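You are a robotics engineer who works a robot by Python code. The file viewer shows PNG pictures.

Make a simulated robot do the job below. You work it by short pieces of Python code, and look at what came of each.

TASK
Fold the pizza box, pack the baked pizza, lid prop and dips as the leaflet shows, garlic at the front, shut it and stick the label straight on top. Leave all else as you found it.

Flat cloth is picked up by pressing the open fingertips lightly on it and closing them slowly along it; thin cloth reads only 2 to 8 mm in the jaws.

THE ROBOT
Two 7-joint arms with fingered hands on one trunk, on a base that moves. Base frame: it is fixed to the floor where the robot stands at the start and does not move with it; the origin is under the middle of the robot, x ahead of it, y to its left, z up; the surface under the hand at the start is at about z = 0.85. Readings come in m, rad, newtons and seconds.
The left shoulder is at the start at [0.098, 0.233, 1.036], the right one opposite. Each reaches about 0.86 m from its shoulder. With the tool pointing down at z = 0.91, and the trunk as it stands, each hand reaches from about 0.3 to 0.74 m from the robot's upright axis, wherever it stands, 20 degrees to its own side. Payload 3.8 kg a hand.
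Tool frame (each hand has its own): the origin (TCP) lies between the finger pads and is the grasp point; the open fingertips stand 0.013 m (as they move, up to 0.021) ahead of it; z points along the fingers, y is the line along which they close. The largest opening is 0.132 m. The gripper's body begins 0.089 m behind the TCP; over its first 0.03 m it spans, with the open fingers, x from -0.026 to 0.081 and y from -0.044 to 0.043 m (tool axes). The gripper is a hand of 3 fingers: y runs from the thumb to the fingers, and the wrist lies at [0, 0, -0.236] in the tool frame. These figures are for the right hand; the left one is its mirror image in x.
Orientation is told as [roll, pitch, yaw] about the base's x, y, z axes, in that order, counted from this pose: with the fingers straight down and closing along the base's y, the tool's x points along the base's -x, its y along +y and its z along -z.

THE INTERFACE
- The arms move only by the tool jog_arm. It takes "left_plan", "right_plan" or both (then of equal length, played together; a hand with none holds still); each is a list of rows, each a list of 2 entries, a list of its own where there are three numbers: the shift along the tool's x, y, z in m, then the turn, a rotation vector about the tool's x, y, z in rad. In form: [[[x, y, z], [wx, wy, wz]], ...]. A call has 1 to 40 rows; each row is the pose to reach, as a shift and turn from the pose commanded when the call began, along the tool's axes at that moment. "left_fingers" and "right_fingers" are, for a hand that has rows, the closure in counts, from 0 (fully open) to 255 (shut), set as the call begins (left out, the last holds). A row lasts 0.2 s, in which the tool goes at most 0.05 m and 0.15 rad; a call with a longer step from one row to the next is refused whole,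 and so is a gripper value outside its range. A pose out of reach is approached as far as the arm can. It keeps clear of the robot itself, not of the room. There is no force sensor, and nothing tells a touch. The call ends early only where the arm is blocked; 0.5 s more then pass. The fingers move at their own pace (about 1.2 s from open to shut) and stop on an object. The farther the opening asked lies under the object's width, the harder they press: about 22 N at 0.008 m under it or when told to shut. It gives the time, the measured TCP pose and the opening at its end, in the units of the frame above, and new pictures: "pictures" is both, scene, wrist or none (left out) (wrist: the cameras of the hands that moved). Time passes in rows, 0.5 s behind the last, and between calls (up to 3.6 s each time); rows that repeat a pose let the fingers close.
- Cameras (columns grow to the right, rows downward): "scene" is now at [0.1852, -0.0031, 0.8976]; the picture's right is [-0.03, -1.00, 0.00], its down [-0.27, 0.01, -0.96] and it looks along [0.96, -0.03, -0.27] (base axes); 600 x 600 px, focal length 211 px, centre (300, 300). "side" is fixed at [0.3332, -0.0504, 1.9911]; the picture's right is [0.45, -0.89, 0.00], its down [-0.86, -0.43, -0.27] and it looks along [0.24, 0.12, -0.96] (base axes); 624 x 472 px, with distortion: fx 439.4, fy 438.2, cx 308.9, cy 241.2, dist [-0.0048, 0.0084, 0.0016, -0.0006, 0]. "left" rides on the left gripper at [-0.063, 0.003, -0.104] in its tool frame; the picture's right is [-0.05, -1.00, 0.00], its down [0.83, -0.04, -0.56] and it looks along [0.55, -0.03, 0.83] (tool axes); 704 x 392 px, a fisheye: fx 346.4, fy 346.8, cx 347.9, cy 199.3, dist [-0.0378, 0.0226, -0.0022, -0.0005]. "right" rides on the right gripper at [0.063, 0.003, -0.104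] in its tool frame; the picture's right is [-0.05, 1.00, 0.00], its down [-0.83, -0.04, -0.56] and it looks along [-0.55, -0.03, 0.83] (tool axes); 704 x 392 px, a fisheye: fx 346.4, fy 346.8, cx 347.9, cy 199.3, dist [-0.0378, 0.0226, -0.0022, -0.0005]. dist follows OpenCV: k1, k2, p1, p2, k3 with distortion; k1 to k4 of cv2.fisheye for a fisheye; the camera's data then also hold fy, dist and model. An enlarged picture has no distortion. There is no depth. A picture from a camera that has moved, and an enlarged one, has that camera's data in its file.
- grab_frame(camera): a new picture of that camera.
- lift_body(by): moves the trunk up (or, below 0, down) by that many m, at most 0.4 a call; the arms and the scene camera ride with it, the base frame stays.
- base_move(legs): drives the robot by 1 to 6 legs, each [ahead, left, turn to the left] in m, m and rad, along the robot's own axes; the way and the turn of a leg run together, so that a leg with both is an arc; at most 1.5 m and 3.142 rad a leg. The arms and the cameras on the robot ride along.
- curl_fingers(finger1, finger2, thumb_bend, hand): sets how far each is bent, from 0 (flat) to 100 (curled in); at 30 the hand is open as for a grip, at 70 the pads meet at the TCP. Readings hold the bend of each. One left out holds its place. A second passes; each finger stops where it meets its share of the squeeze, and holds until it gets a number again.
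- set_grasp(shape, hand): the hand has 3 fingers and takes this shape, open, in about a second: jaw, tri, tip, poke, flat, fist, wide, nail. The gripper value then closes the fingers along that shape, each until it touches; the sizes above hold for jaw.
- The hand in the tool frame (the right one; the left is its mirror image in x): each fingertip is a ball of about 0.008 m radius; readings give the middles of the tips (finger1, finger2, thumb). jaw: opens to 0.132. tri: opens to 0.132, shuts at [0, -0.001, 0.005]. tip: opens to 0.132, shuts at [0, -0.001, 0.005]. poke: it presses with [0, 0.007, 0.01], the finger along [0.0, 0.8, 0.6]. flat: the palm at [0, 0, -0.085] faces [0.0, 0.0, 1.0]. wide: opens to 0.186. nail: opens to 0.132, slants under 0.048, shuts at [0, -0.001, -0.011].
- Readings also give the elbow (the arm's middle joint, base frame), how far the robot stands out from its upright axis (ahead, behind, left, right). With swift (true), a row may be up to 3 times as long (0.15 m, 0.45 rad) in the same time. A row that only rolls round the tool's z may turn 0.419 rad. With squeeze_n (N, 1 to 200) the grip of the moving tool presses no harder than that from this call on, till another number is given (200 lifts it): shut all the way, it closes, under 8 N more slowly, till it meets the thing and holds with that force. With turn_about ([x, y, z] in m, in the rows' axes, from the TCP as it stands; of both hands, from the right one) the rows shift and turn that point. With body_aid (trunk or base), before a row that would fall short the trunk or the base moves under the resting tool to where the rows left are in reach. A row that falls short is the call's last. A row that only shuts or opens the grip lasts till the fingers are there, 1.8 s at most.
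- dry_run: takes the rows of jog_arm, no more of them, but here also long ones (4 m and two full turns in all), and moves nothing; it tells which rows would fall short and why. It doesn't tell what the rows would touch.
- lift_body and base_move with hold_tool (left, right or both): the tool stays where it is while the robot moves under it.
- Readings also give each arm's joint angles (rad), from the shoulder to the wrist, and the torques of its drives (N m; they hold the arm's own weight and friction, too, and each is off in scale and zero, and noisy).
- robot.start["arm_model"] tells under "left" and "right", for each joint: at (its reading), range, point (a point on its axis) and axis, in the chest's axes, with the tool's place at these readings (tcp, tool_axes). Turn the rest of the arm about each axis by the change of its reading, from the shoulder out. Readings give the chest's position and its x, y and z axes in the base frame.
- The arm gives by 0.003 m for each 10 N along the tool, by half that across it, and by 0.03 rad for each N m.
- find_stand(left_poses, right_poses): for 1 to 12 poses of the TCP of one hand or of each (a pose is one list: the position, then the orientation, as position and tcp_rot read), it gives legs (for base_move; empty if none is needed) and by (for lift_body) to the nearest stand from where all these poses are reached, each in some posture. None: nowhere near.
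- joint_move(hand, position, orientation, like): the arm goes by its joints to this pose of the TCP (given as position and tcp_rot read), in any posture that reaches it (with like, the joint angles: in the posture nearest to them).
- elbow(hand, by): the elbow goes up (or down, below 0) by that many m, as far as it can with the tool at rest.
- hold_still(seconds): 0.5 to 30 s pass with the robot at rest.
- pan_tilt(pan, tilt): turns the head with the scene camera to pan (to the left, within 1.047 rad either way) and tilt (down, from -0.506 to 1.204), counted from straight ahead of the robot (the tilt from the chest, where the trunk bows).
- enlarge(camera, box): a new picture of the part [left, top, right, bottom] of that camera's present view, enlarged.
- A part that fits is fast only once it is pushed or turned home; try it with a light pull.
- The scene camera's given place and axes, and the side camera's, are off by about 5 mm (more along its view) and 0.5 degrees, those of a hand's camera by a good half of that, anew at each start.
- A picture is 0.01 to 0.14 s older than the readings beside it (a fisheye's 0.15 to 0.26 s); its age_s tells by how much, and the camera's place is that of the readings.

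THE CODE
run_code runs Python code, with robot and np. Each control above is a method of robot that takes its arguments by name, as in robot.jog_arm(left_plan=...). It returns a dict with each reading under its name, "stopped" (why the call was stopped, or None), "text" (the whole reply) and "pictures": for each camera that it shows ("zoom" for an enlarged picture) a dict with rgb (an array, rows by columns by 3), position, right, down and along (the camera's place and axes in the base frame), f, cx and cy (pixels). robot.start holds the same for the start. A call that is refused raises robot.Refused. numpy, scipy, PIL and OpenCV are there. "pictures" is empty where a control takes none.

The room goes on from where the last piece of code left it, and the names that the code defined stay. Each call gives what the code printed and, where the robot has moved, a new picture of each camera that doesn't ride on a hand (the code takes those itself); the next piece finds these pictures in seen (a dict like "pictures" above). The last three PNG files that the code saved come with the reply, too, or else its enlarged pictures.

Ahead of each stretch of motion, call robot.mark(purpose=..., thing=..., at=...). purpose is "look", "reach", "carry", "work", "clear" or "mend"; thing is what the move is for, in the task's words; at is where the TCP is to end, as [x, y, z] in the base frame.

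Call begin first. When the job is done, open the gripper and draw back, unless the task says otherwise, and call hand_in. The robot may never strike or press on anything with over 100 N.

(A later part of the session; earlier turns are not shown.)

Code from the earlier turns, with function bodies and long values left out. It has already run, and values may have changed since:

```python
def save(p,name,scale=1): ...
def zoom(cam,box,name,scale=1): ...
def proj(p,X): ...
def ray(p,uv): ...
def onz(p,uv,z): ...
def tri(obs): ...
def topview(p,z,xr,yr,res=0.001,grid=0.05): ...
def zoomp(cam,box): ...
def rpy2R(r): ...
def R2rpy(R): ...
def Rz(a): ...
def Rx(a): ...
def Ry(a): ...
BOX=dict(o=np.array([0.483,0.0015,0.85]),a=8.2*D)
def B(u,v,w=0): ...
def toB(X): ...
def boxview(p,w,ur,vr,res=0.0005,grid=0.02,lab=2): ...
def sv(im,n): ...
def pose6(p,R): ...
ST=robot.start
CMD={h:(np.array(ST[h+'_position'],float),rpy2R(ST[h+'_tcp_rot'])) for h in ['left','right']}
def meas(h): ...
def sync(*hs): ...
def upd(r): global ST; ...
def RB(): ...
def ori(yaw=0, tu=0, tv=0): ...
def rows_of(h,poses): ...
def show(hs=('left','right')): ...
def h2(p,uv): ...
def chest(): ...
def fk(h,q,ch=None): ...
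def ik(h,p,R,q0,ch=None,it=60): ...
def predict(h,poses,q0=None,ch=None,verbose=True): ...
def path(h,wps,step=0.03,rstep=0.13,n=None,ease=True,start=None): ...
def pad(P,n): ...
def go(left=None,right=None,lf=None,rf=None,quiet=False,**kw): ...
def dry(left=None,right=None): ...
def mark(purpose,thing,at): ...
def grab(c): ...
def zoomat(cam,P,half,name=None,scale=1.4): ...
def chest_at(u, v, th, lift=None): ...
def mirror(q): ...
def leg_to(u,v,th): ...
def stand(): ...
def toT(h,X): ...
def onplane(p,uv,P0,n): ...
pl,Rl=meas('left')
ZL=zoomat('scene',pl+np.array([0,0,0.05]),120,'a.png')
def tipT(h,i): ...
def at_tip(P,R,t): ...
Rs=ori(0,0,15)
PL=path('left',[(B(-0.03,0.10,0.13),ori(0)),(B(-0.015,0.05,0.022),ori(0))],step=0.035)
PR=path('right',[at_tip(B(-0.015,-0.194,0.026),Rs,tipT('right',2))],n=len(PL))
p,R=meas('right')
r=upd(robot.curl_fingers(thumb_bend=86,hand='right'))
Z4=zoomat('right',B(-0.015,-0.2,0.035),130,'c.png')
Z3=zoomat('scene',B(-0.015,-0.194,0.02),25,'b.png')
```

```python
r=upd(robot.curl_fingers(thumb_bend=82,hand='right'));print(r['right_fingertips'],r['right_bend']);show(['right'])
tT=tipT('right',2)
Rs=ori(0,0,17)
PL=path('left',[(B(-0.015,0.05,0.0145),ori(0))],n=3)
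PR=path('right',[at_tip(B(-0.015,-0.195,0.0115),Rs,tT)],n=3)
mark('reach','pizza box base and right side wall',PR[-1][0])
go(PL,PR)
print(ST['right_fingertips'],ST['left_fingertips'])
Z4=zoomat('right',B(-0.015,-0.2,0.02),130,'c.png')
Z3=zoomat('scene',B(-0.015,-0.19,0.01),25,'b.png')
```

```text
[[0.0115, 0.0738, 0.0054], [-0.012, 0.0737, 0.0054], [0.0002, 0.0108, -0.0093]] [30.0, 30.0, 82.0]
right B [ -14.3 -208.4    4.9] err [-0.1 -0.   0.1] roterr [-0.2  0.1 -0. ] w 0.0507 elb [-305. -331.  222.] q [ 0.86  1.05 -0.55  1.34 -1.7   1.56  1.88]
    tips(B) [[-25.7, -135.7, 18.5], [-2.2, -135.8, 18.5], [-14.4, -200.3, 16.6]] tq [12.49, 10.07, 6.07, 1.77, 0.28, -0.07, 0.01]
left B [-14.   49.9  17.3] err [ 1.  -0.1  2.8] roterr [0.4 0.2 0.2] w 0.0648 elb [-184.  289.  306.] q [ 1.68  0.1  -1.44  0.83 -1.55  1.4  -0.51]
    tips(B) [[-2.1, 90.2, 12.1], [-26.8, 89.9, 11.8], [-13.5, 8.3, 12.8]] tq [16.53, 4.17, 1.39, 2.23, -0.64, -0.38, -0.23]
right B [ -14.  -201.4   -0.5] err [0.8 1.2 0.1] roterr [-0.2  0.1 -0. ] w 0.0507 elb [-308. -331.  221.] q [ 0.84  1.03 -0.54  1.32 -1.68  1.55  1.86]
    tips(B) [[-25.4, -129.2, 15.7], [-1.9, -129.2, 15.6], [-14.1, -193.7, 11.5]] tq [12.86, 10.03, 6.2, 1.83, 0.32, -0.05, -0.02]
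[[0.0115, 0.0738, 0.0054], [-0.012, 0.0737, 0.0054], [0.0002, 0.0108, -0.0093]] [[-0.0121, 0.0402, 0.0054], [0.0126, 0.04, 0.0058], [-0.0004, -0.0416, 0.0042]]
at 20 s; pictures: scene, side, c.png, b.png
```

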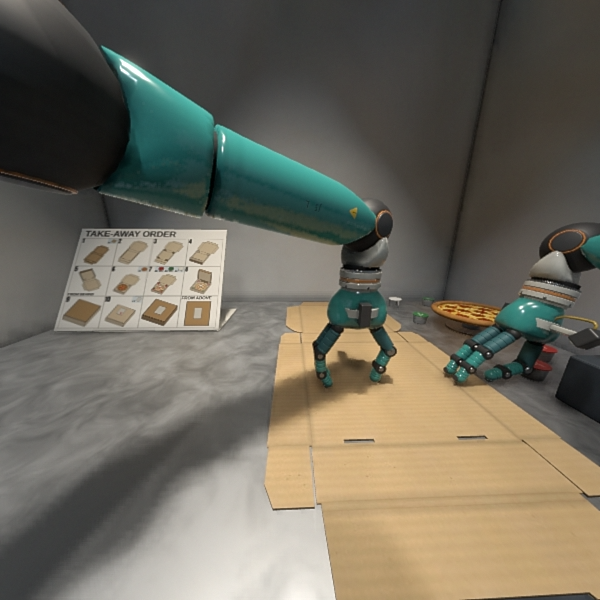

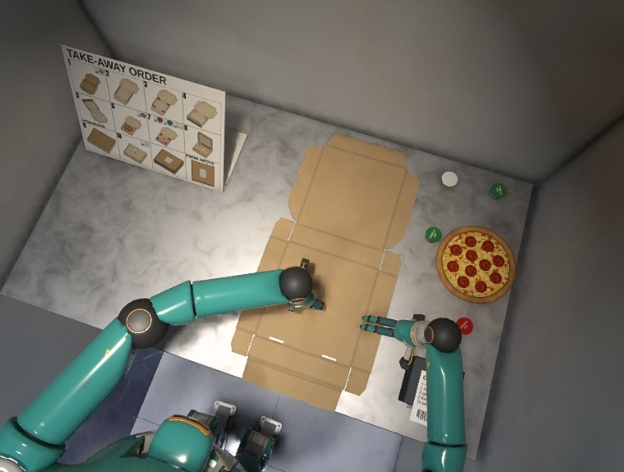

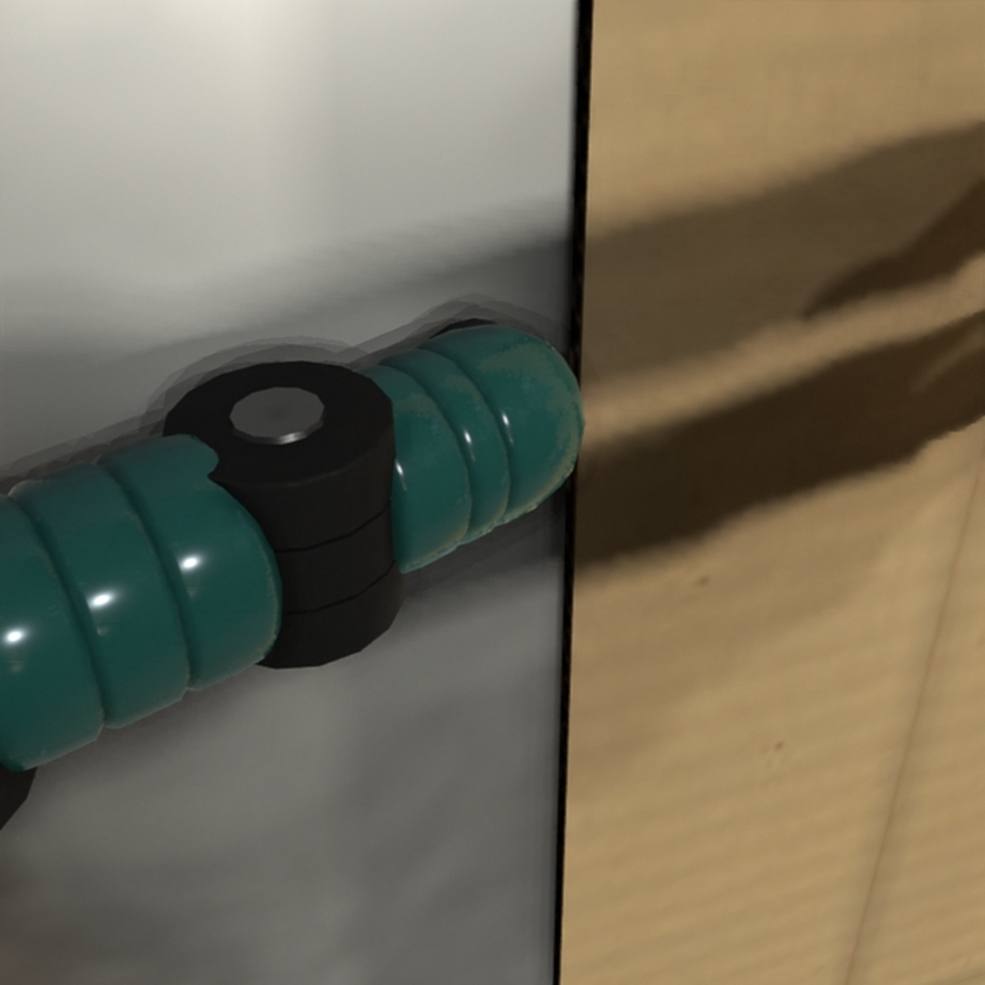

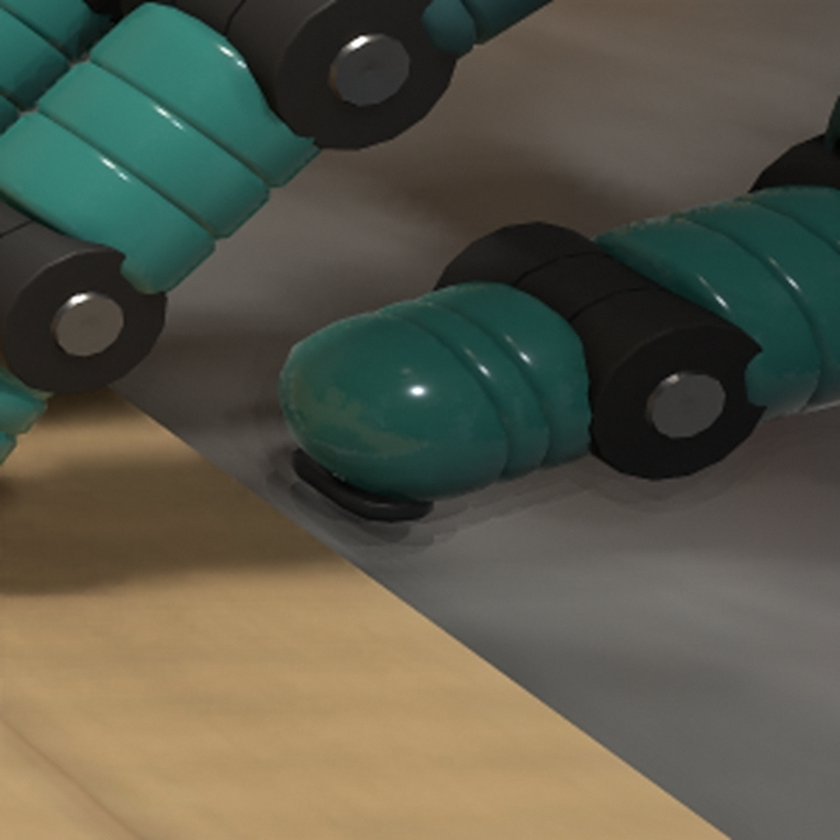

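```python
pts=[(-0.192,0.0098),(-0.188,0.0095),(-0.185,0.0095),(-0.182,0.0095),(-0.180,0.010),(-0.179,0.013),(-0.178,0.017),(-0.177,0.021)]
PR=[at_tip(B(-0.015,v,w),Rs,tT) for v,w in pts]
mark('work','fold right side wall',PR[-1][0])
go(None,PR);show(['left'])
print(ST['right_fingertips'])
Z4=zoomat('right',B(-0.015,-0.18,0.02),130,'c.png')
Z3=zoomat('scene',B(-0.05,-0.18,0.01),70,'b.png')
```

```text
right B [ -15.2 -184.6    9.5] err [-0.4 -0.   0.6] roterr [-0.3  0.1 -0.1] w 0.0561 elb [-304. -327.  222.] q [ 0.86  1.03 -0.55  1.37 -1.68  1.56  1.92]
    tips(B) [[-26.6, -112.4, 25.6], [-3.1, -112.5, 25.5], [-14.2, -181.9, 13.8]] tq [13.73, 9.16, 6.8, 2.76, 0.94, -0.22, 0.04]
left B [-15.8  50.3  17.9] err [-0.8  0.3  3.4] roterr [ 0.5 -0.1  0.1] w 0.0648 elb [-183.  292.  305.] q [ 1.68  0.11 -1.44  0.84 -1.55  1.4  -0.5 ]
    tips(B) [[-3.2, 91.4, 14.1], [-28.3, 91.1, 13.0], [-15.3, 8.7, 13.4]] tq [15.43, 3.57, 1.89, 2.77, -0.26, -0.49, -0.22]
[[0.0115, 0.0738, 0.0054], [-0.012, 0.0737, 0.0054], [-0.001, 0.0038, -0.0033]]
at 22 s; pictures: scene, side, c.png, b.png
```

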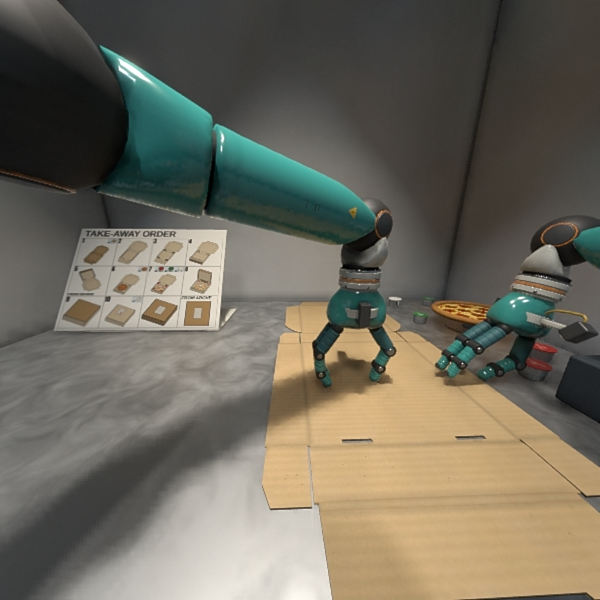

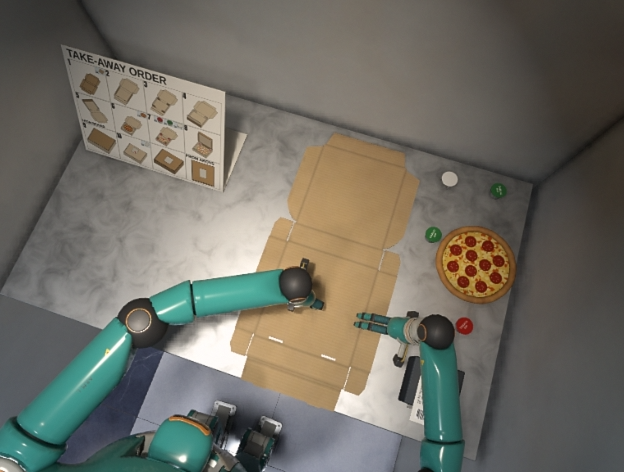

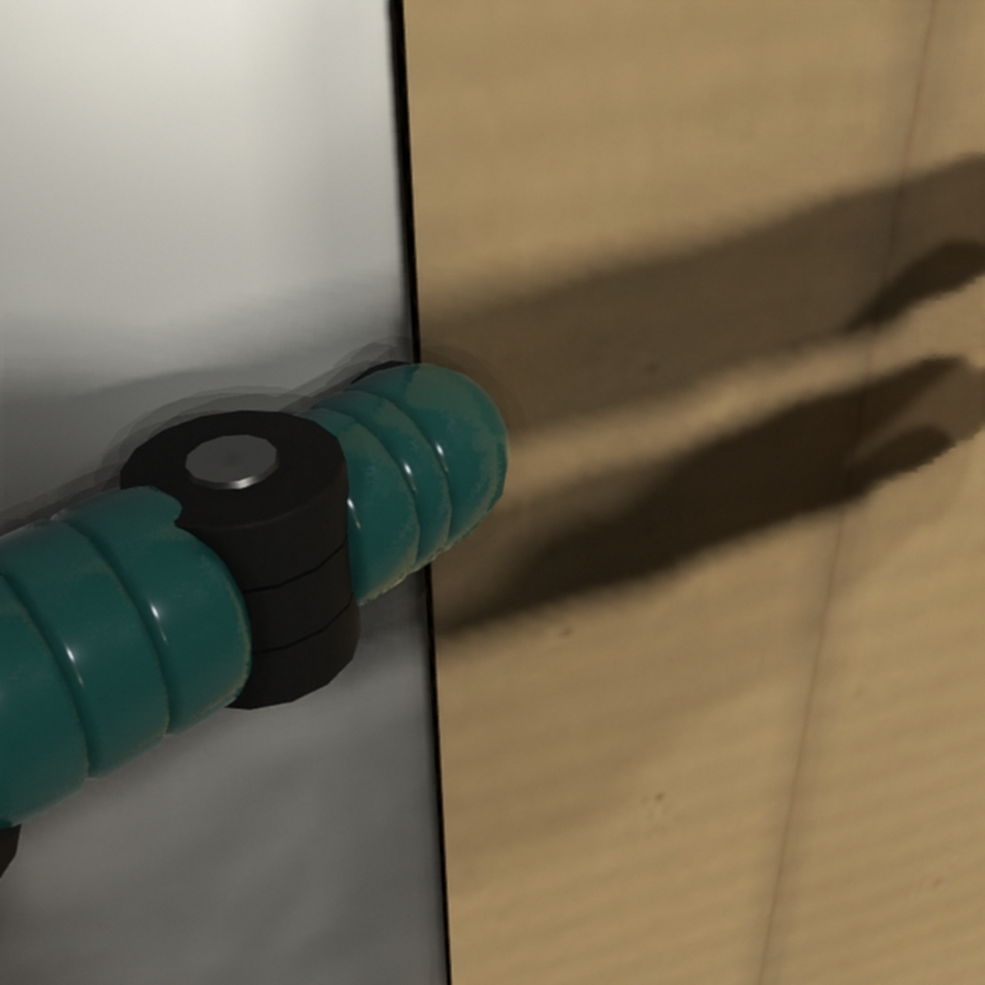

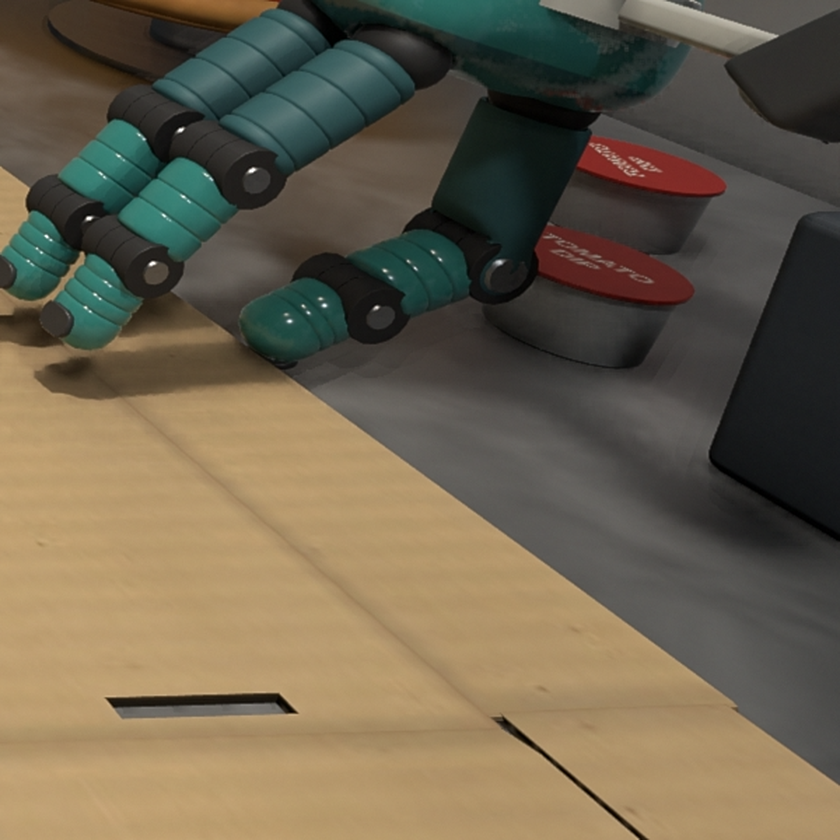

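```python
pts=[(-0.176,0.026),(-0.174,0.031),(-0.172,0.036),(-0.169,0.041),(-0.165,0.046),(-0.161,0.050),(-0.157,0.053)]
PR=[at_tip(B(-0.015,v,w),Rs,tT) for v,w in pts]
mark('work','fold right side wall',PR[-1][0])
go(None,PR);show(['left'])
print(ST['right_fingertips'])
Z4=zoomat('right',B(-0.015,-0.16,0.05),130,'c.png')
Z3=zoomat('scene',B(-0.05,-0.16,0.02),90,'b.png')
```

```text
right B [ -15.3 -164.4   40.4] err [-0.5  0.2 -0.5] roterr [-0.2  0.1 -0.1] w 0.0566 elb [-299. -326.  231.] q [ 0.91  1.04 -0.54  1.44 -1.66  1.61  2.01]
    tips(B) [[-26.6, -92.2, 56.6], [-3.1, -92.3, 56.6], [-15.2, -162.3, 45.9]] tq [12.38, 9.48, 6.33, 2.0, 0.24, -0.14, 0.05]
left B [-15.7  50.7  17.7] err [-0.7  0.7  3.2] roterr [0.5 0.  0.1] w 0.0639 elb [-184.  290.  309.] q [ 1.68  0.11 -1.44  0.84 -1.55  1.4  -0.51]
    tips(B) [[-3.5, 90.5, 13.0], [-27.6, 90.3, 13.2], [-15.7, 10.1, 13.9]] tq [16.34, 2.65, 2.01, 2.58, -0.15, -0.39, -0.26]
[[0.0115, 0.0738, 0.0054], [-0.012, 0.0737, 0.0054], [-0.0001, 0.0036, -0.0047]]
at 24 s; pictures: scene, side, c.png, b.png
```

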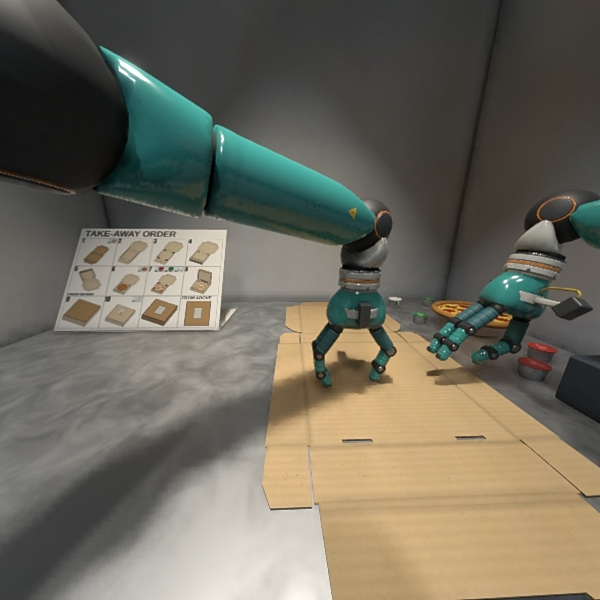

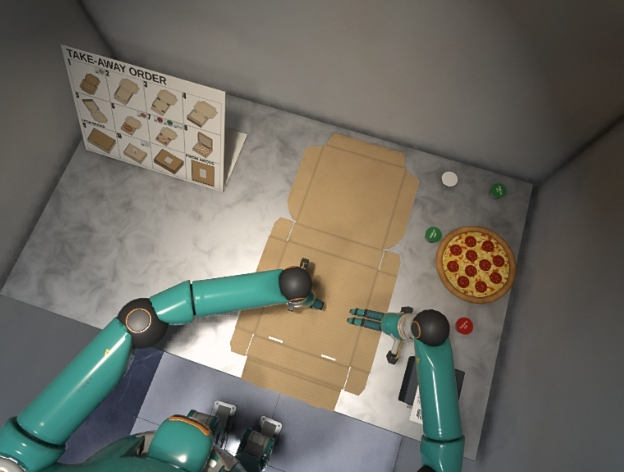

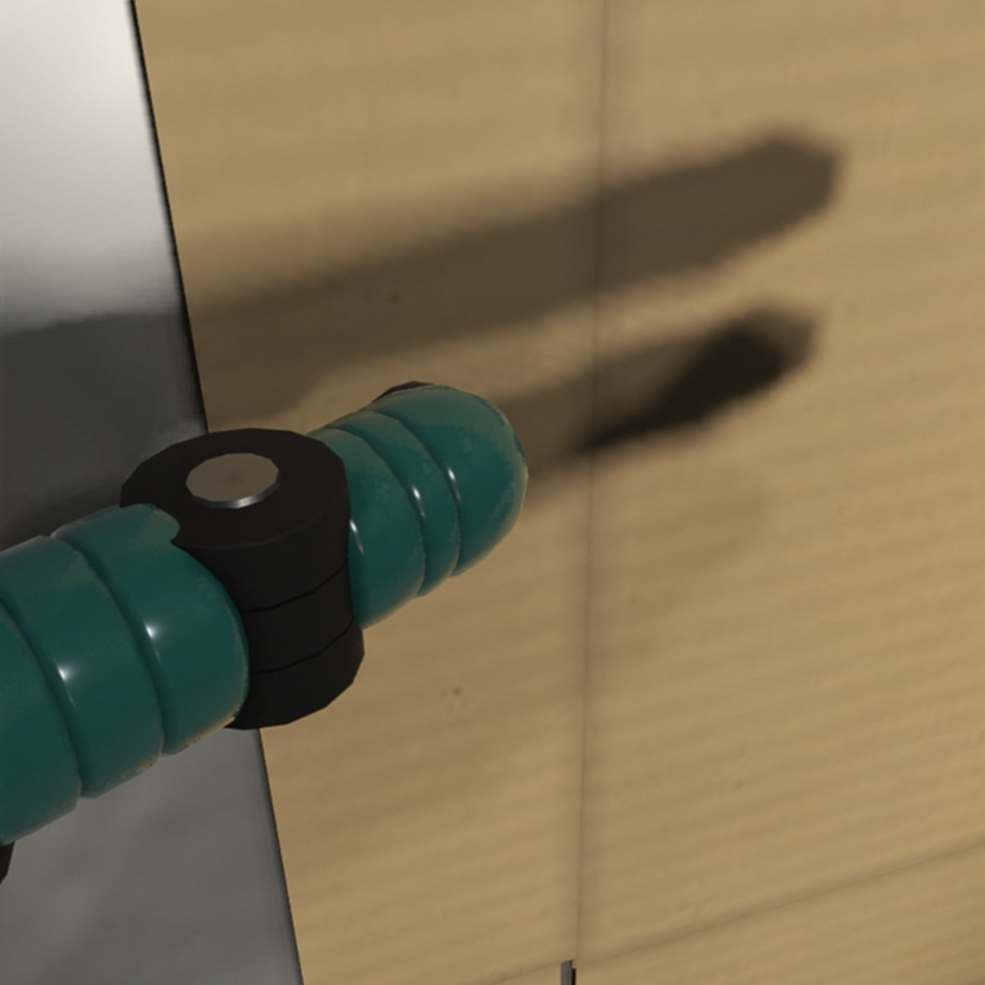

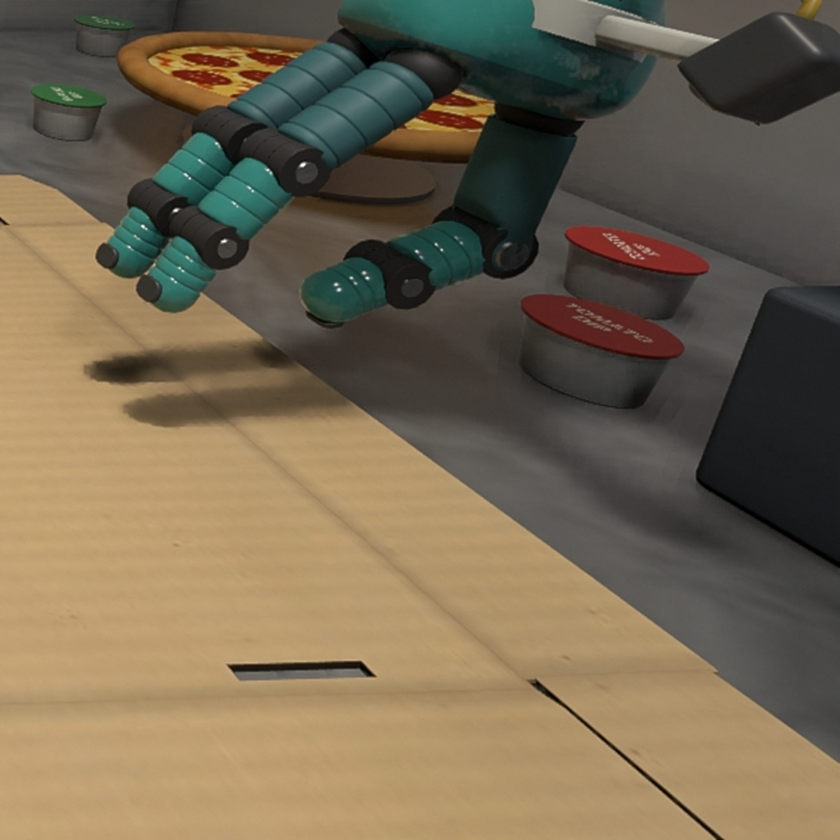

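```python
print(ST['right_bend'],ST['left_bend'])
Rr=grab('right');Ll=grab('left')
sv(boxview(Rr,0.003,(-0.12,0.22),(-0.26,0.0),res=0.0004,grid=0.01),'a.png')
sv(boxview(Ll,0.003,(-0.26,0.04),(-0.2,0.2),res=0.0004,grid=0.01),'b.png')
Z3=zoomat('scene',meas('right')[0]+np.array([0,0,0.003]),18,'c.png')
```

```text
[30.0, 30.0, 75.0] [50.0, 51.0, 50.0]
at 24 s; pictures: a.png, b.png, c.png
```

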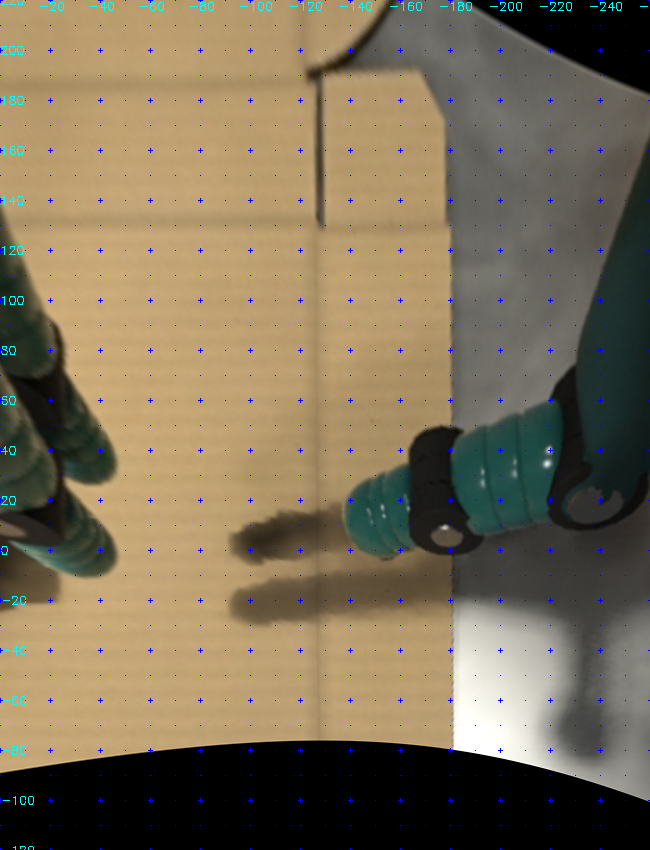

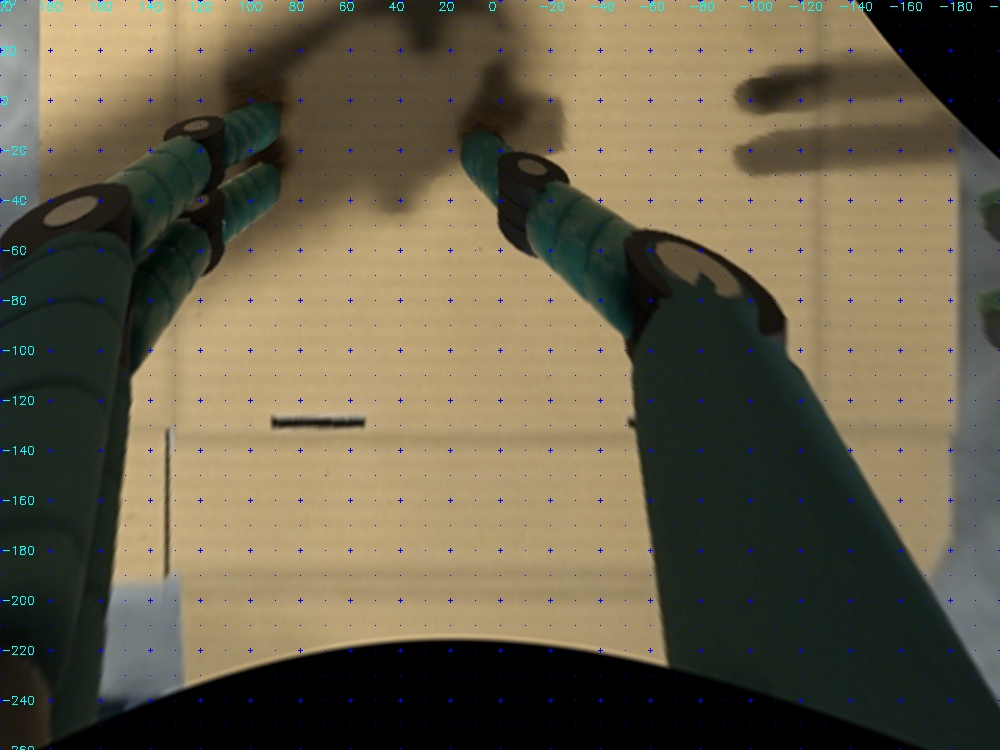

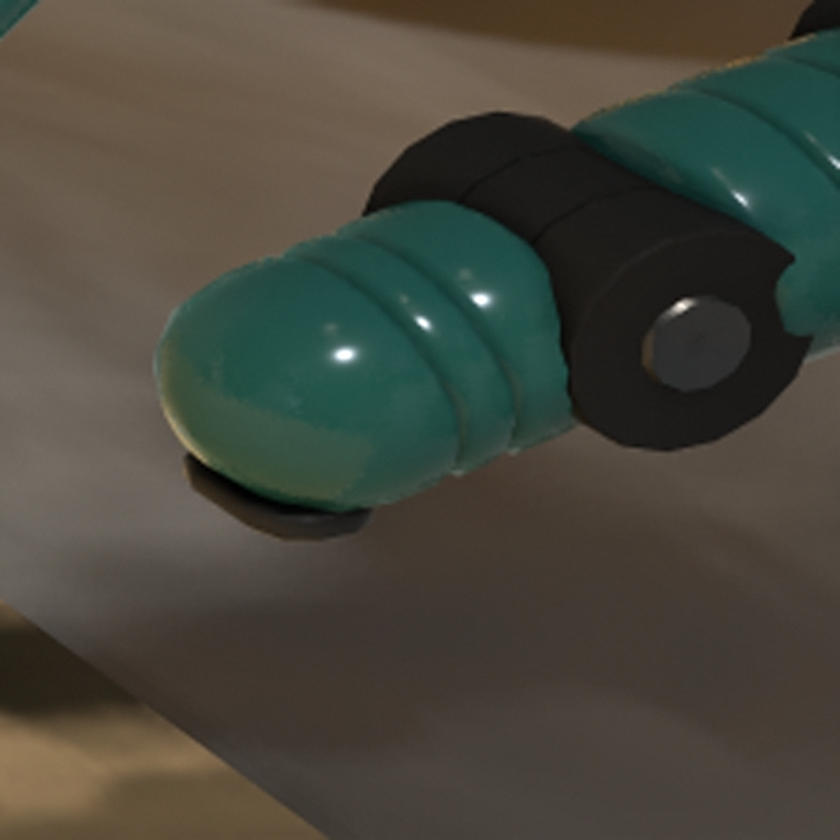

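```python
errL=meas('left')[0]-CMD['left'][0]
def base(legs,**kw):
    x0,y0,h0=ST['robot x, y, heading']
    old={h:(CMD[h][0]-meas(h)[0],CMD[h][1]@meas(h)[1].T) for h in CMD}
    r=upd(robot.base_move(legs=legs,**kw));print('stopped:',r['stopped']);stand()
    sync();return r
mark('carry','pizza box blank',B(-0.165,0.05,0.016))
r=base([[-0.15,0,0]]);show()
S1=grab('side')
sv(boxview(zoomp('side',[200,160,420,470]),0.003,(-0.44,0.36),(-0.3,0.3),res=0.0008,grid=0.02),'a.png')
sv(boxview(grab('left'),0.003,(-0.42,-0.12),(-0.2,0.2),res=0.0004,grid=0.01),'b.png')
sv(boxview(grab('right'),0.003,(-0.27,0.07),(-0.26,0.0),res=0.0004,grid=0.01),'c.png')
```

```text
stopped: None
stand [-0.668  0.149] 0.2 out [0.593, 0.28, 0.314, 0.552]
left B [-163.1   49.8   17.2] err [0. 0. 0.] roterr [0. 0. 0.] w 0.0645 elb [-332.  288.  303.] q [ 1.68  0.11 -1.44  0.84 -1.55  1.39 -0.51]
    tips(B) [[-150.8, 89.6, 12.3], [-174.9, 89.4, 12.6], [-163.2, 8.5, 13.1]] tq [15.49, 3.45, 1.34, 2.49, -0.29, 0.07, -0.12]
right B [-164.2 -165.4   41.5] err [0. 0. 0.] roterr [0. 0. 0.] w 0.0566 elb [-444. -327.  231.] q [ 0.91  1.04 -0.54  1.44 -1.66  1.61  2.01]
    tips(B) [[-175.5, -93.2, 57.7], [-152.0, -93.3, 57.7], [-164.1, -163.3, 47.0]] tq [13.05, 9.63, 6.42, 1.92, 0.27, -0.18, 0.06]
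at 26 s; pictures: scene, side, a.png, b.png, c.png
```

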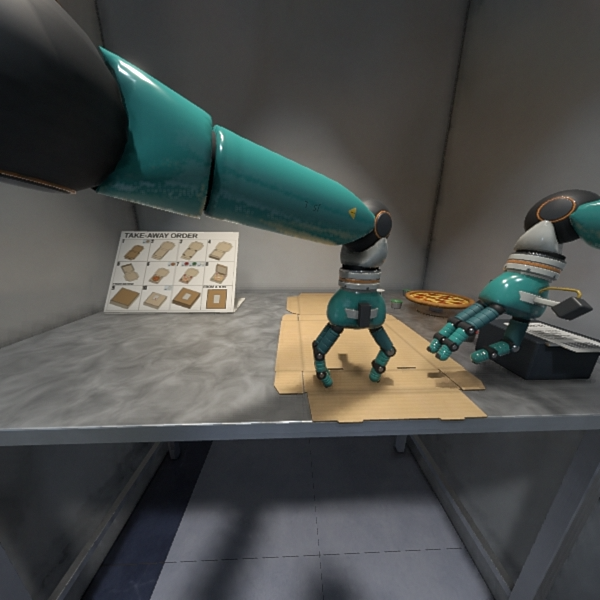

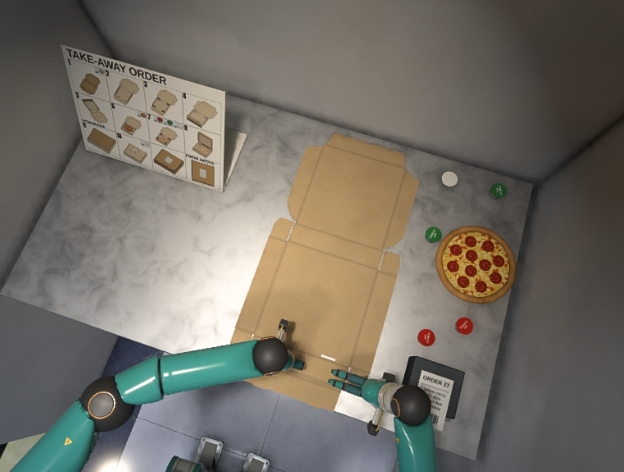

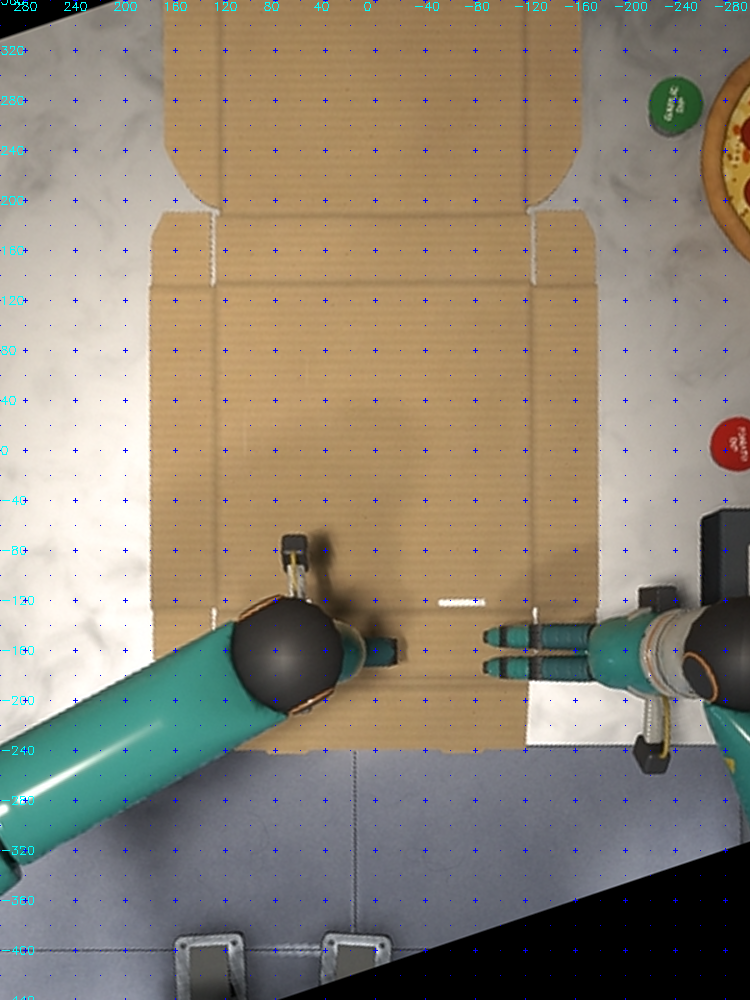

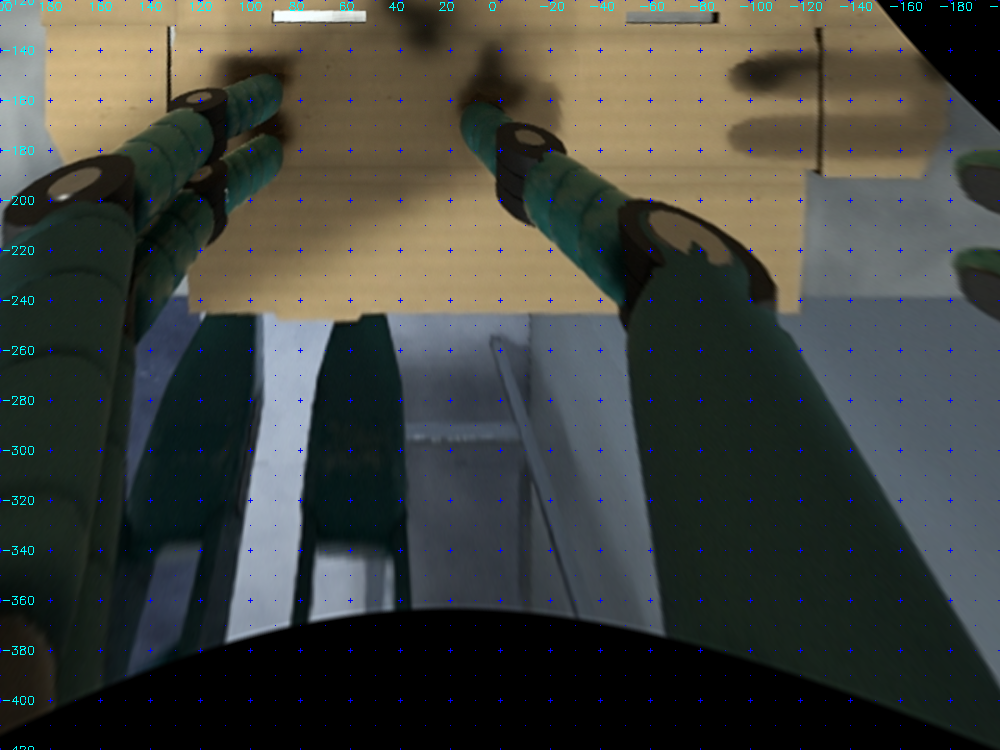

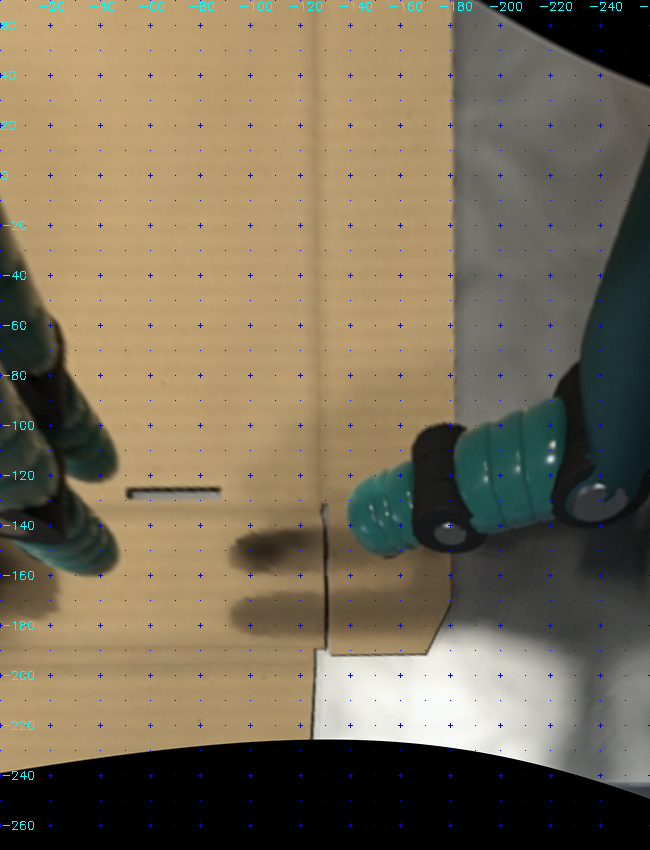

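```python
Z3=zoomat('scene',B(-0.163,0.05,0.02),40,'a.png')
Z3=zoomat('scene',B(-0.163,0.09,0.012),14,'b.png')
Z3=zoomat('scene',B(-0.245,-0.07,0.0),40,'c.png')
def wrench(h,q,dtau):
    pp,RR,pts,axs=fk(h,q);J=np.cross(axs,pp-pts)
    w=1/np.array([0.6,0.6,0.4,0.4,0.12,0.12,0.1])
    F=np.linalg.lstsq(J*w[:,None],-np.array(dtau)*w,rcond=None)[0]
    return (Rz(-BOX['a'])@F).round(1)
q=ST['left_joint angles'];t0=np.array([18.31,4.33,2.56,2.8,-0.43,-0.08,-0.12])
for t in [[16.53,4.17,1.39,2.23,-0.64,-0.38,-0.23],[15.43,3.57,1.89,2.77,-0.26,-0.49,-0.22],[16.34,2.65,2.01,2.58,-0.15,-0.39,-0.26],[15.49,3.45,1.34,2.49,-0.29,0.07,-0.12]]:
    print(wrench('left',q,np.array(t)-t0))
print(wrench('right',[0.86,1.03,-0.55,1.37,-1.68,1.56,1.92],np.array([13.73,9.16,6.8,2.76,0.94,-0.22,0.04])-np.array([12.6,9.8,6.2,1.9,0.27,-0.1,0.02])))
```

```text
[-1.6  0.5  4.8]
[-0.4  1.6  5.8]
[0.2 1.6 4.5]
[ 0.6 -0.4  5.3]
[ 0.5 -2.2 -2.2]
at 26 s; pictures: a.png, b.png, c.png
```

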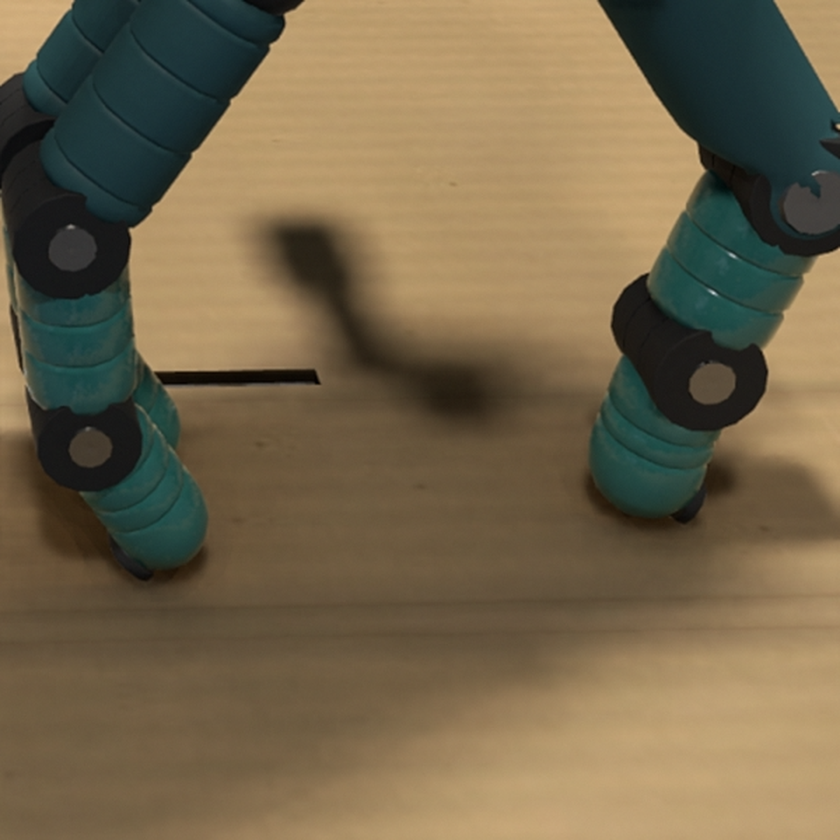

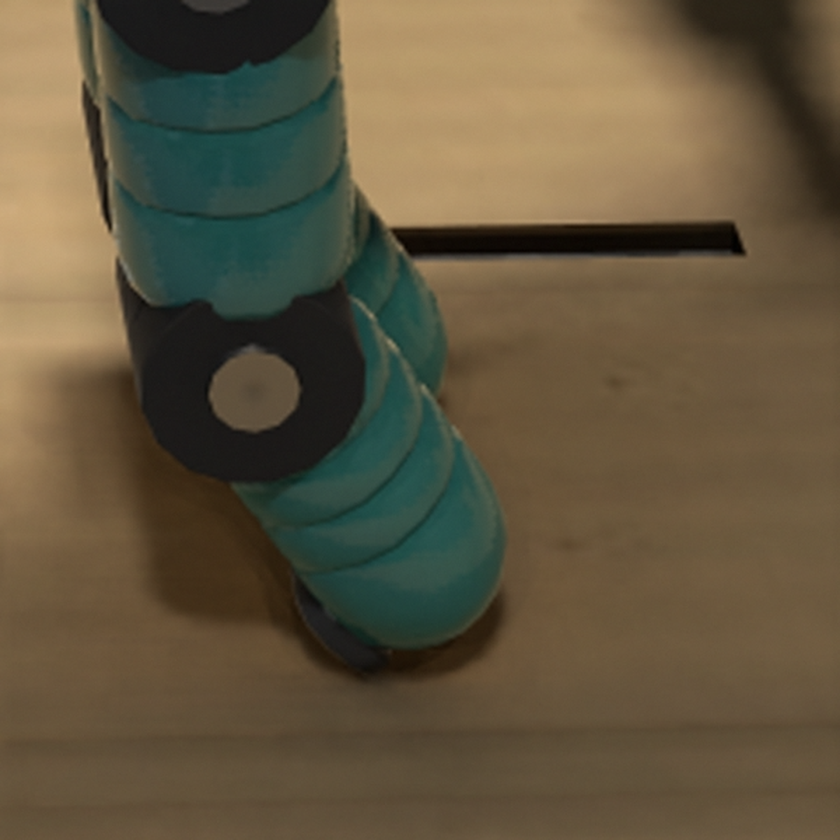

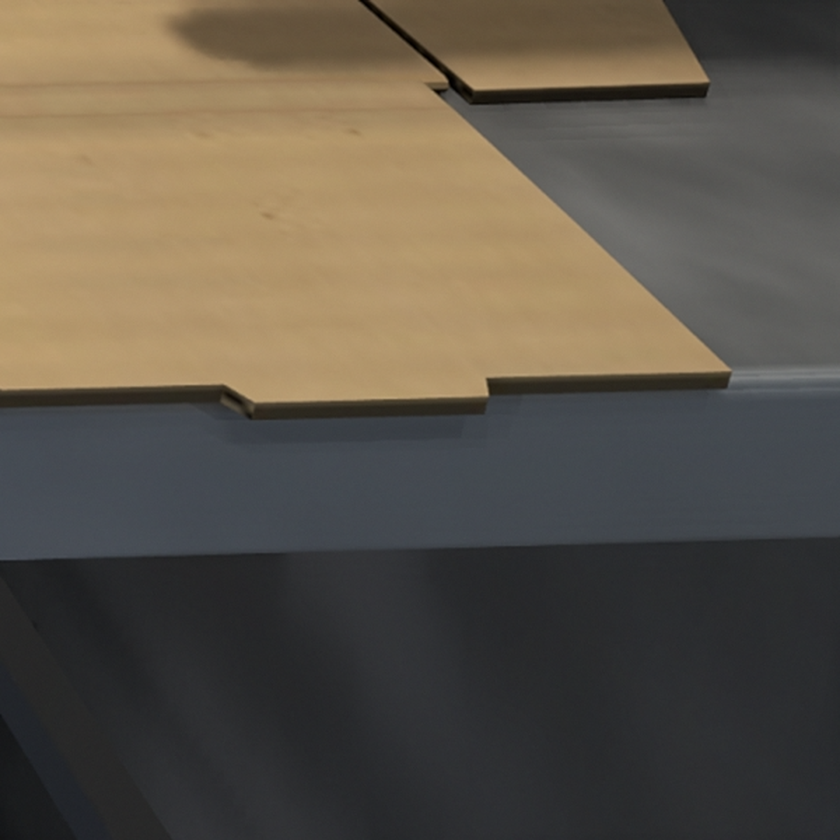

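```python
def tl(X): return (Rl.T@(X-pl)).round(4)
for nm,j,t,xj,xt in [('finger',(95,328),(127,458),0.0119+0.011,0.0119),('thumb',(710,375),(722,490),0.0135,0.0)]:
    a=tl(onplane(ZL,np.array(j)/1.4,pl+Rl[:,0]*xj,Rl[:,0]));b=tl(onplane(ZL,np.array(t)/1.4,pl+Rl[:,0]*xt,Rl[:,0]))
    print(nm,a,b,np.degrees(np.arctan2(b[1]-a[1],b[2]-a[2])))
for nm,j,xj in [('finger mid',(115,148),0.0119+0.012),('thumb mid',(652,210),0.015)]:
    print(nm,tl(onplane(ZL,np.array(j)/1.4,pl+Rl[:,0]*xj,Rl[:,0])))
```

```text
finger [ 0.0229  0.0678 -0.0131] [0.0119 0.0735 0.007 ] 15.832386620422197
thumb [ 0.0135 -0.0696 -0.0114] [-0.     -0.0725  0.0071] -8.909000011941627
finger mid [ 0.0239  0.0557 -0.0437]
thumb mid [ 0.015  -0.0567 -0.0415]
at 26 s; pictures: none, as the robot has not moved
```

```python
RL=ori(0,0,-45)
tL=np.array([0,0.040,0.0055])
PL=path('left',[(B(-0.17,0.07,0.05),ori(0,0,-5)),at_tip(B(-0.276,0.215,0.03),RL,tL)],step=0.03)
PR=path('right',[(B(-0.13,-0.11,0.06),ori(0,0,10)),(B(-0.05,0.0,0.026),ori(0))],n=len(PL))
dry(PL,PR);predict('left',PL);predict('right',PR)
mark('mend','pizza box blank',PR[-1][0])
go(PL,PR,rf=0)
print(ST['right_shape'],ST['right_fingertips'])
```

```text
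dry: every row is in reach
left maxerr 0.0001 elbow v range 0.32 0.616 end elbow [-0.422  0.616  0.266] q [ 1.12  1.07 -1.12  2.01 -1.41  0.78 -0.61]
right maxerr 0.0001 elbow v range -0.313 -0.116 end elbow [-0.326 -0.116  0.267] q [ 1.42  0.44 -0.88  0.72 -2.    1.6   2.06]
left B [-277.3  190.4   62. ] err [-1.3 -0.2 -0.2] roterr [ 0.3 -0.3 -0. ] w 0.0648 elb [-422.  616.  263.] q [ 1.11  1.07 -1.12  2.01 -1.43  0.78 -0.6 ]
    tips(B) [[-264.8, 215.1, 30.5], [-288.9, 216.3, 29.3], [-277.5, 158.3, 88.3]] tq [14.07, 5.33, 4.54, 4.12, -0.19, -0.5, -0.17]
right B [-49.8   1.3  25.6] err [ 0.2  1.3 -0.4] roterr [-0.3  0.1 -0. ] w 0.1322 elb [-325. -116.  266.] q [ 1.42  0.44 -0.89  0.72 -1.99  1.6   2.07]
    tips(B) [[-61.3, 75.2, 18.8], [-37.9, 75.1, 18.7], [-50.4, -72.7, 22.7]] tq [18.25, 4.87, 3.99, 1.63, -0.02, 0.02, 0.05]
nail [[0.0115, 0.0739, 0.0064], [-0.0119, 0.0738, 0.0065], [0.0006, -0.074, 0.0033]]
at 29 s; pictures: scene, side
```

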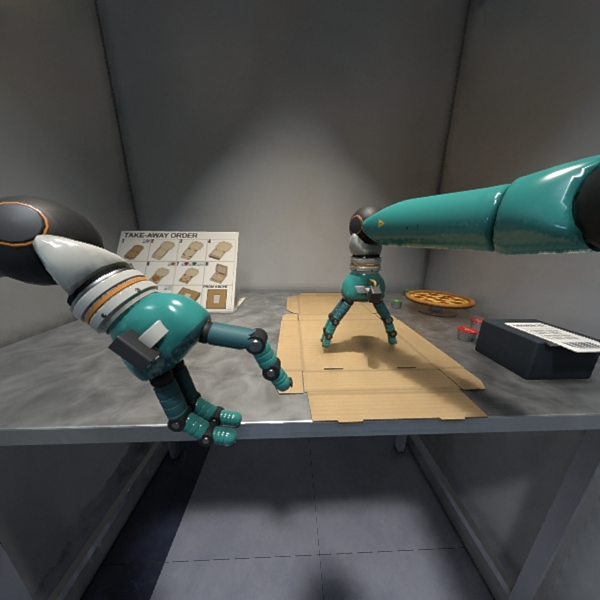

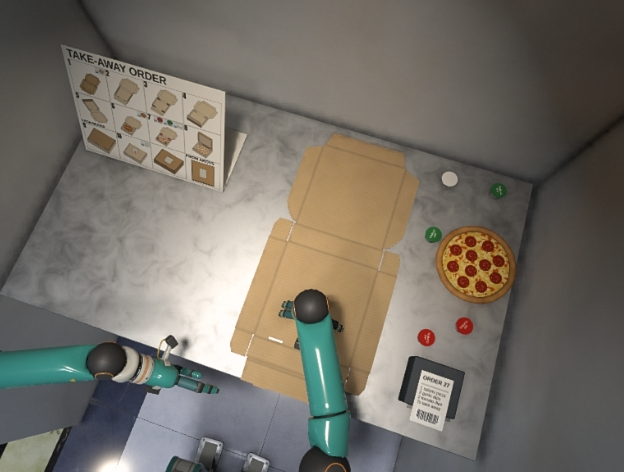

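```python
Z3=zoomat('scene',B(-0.05,0.0,0.04),50,'a.png')
save(grab('right'),'b.png',1.5)
```

```text
at 29 s; pictures: a.png, b.png
```

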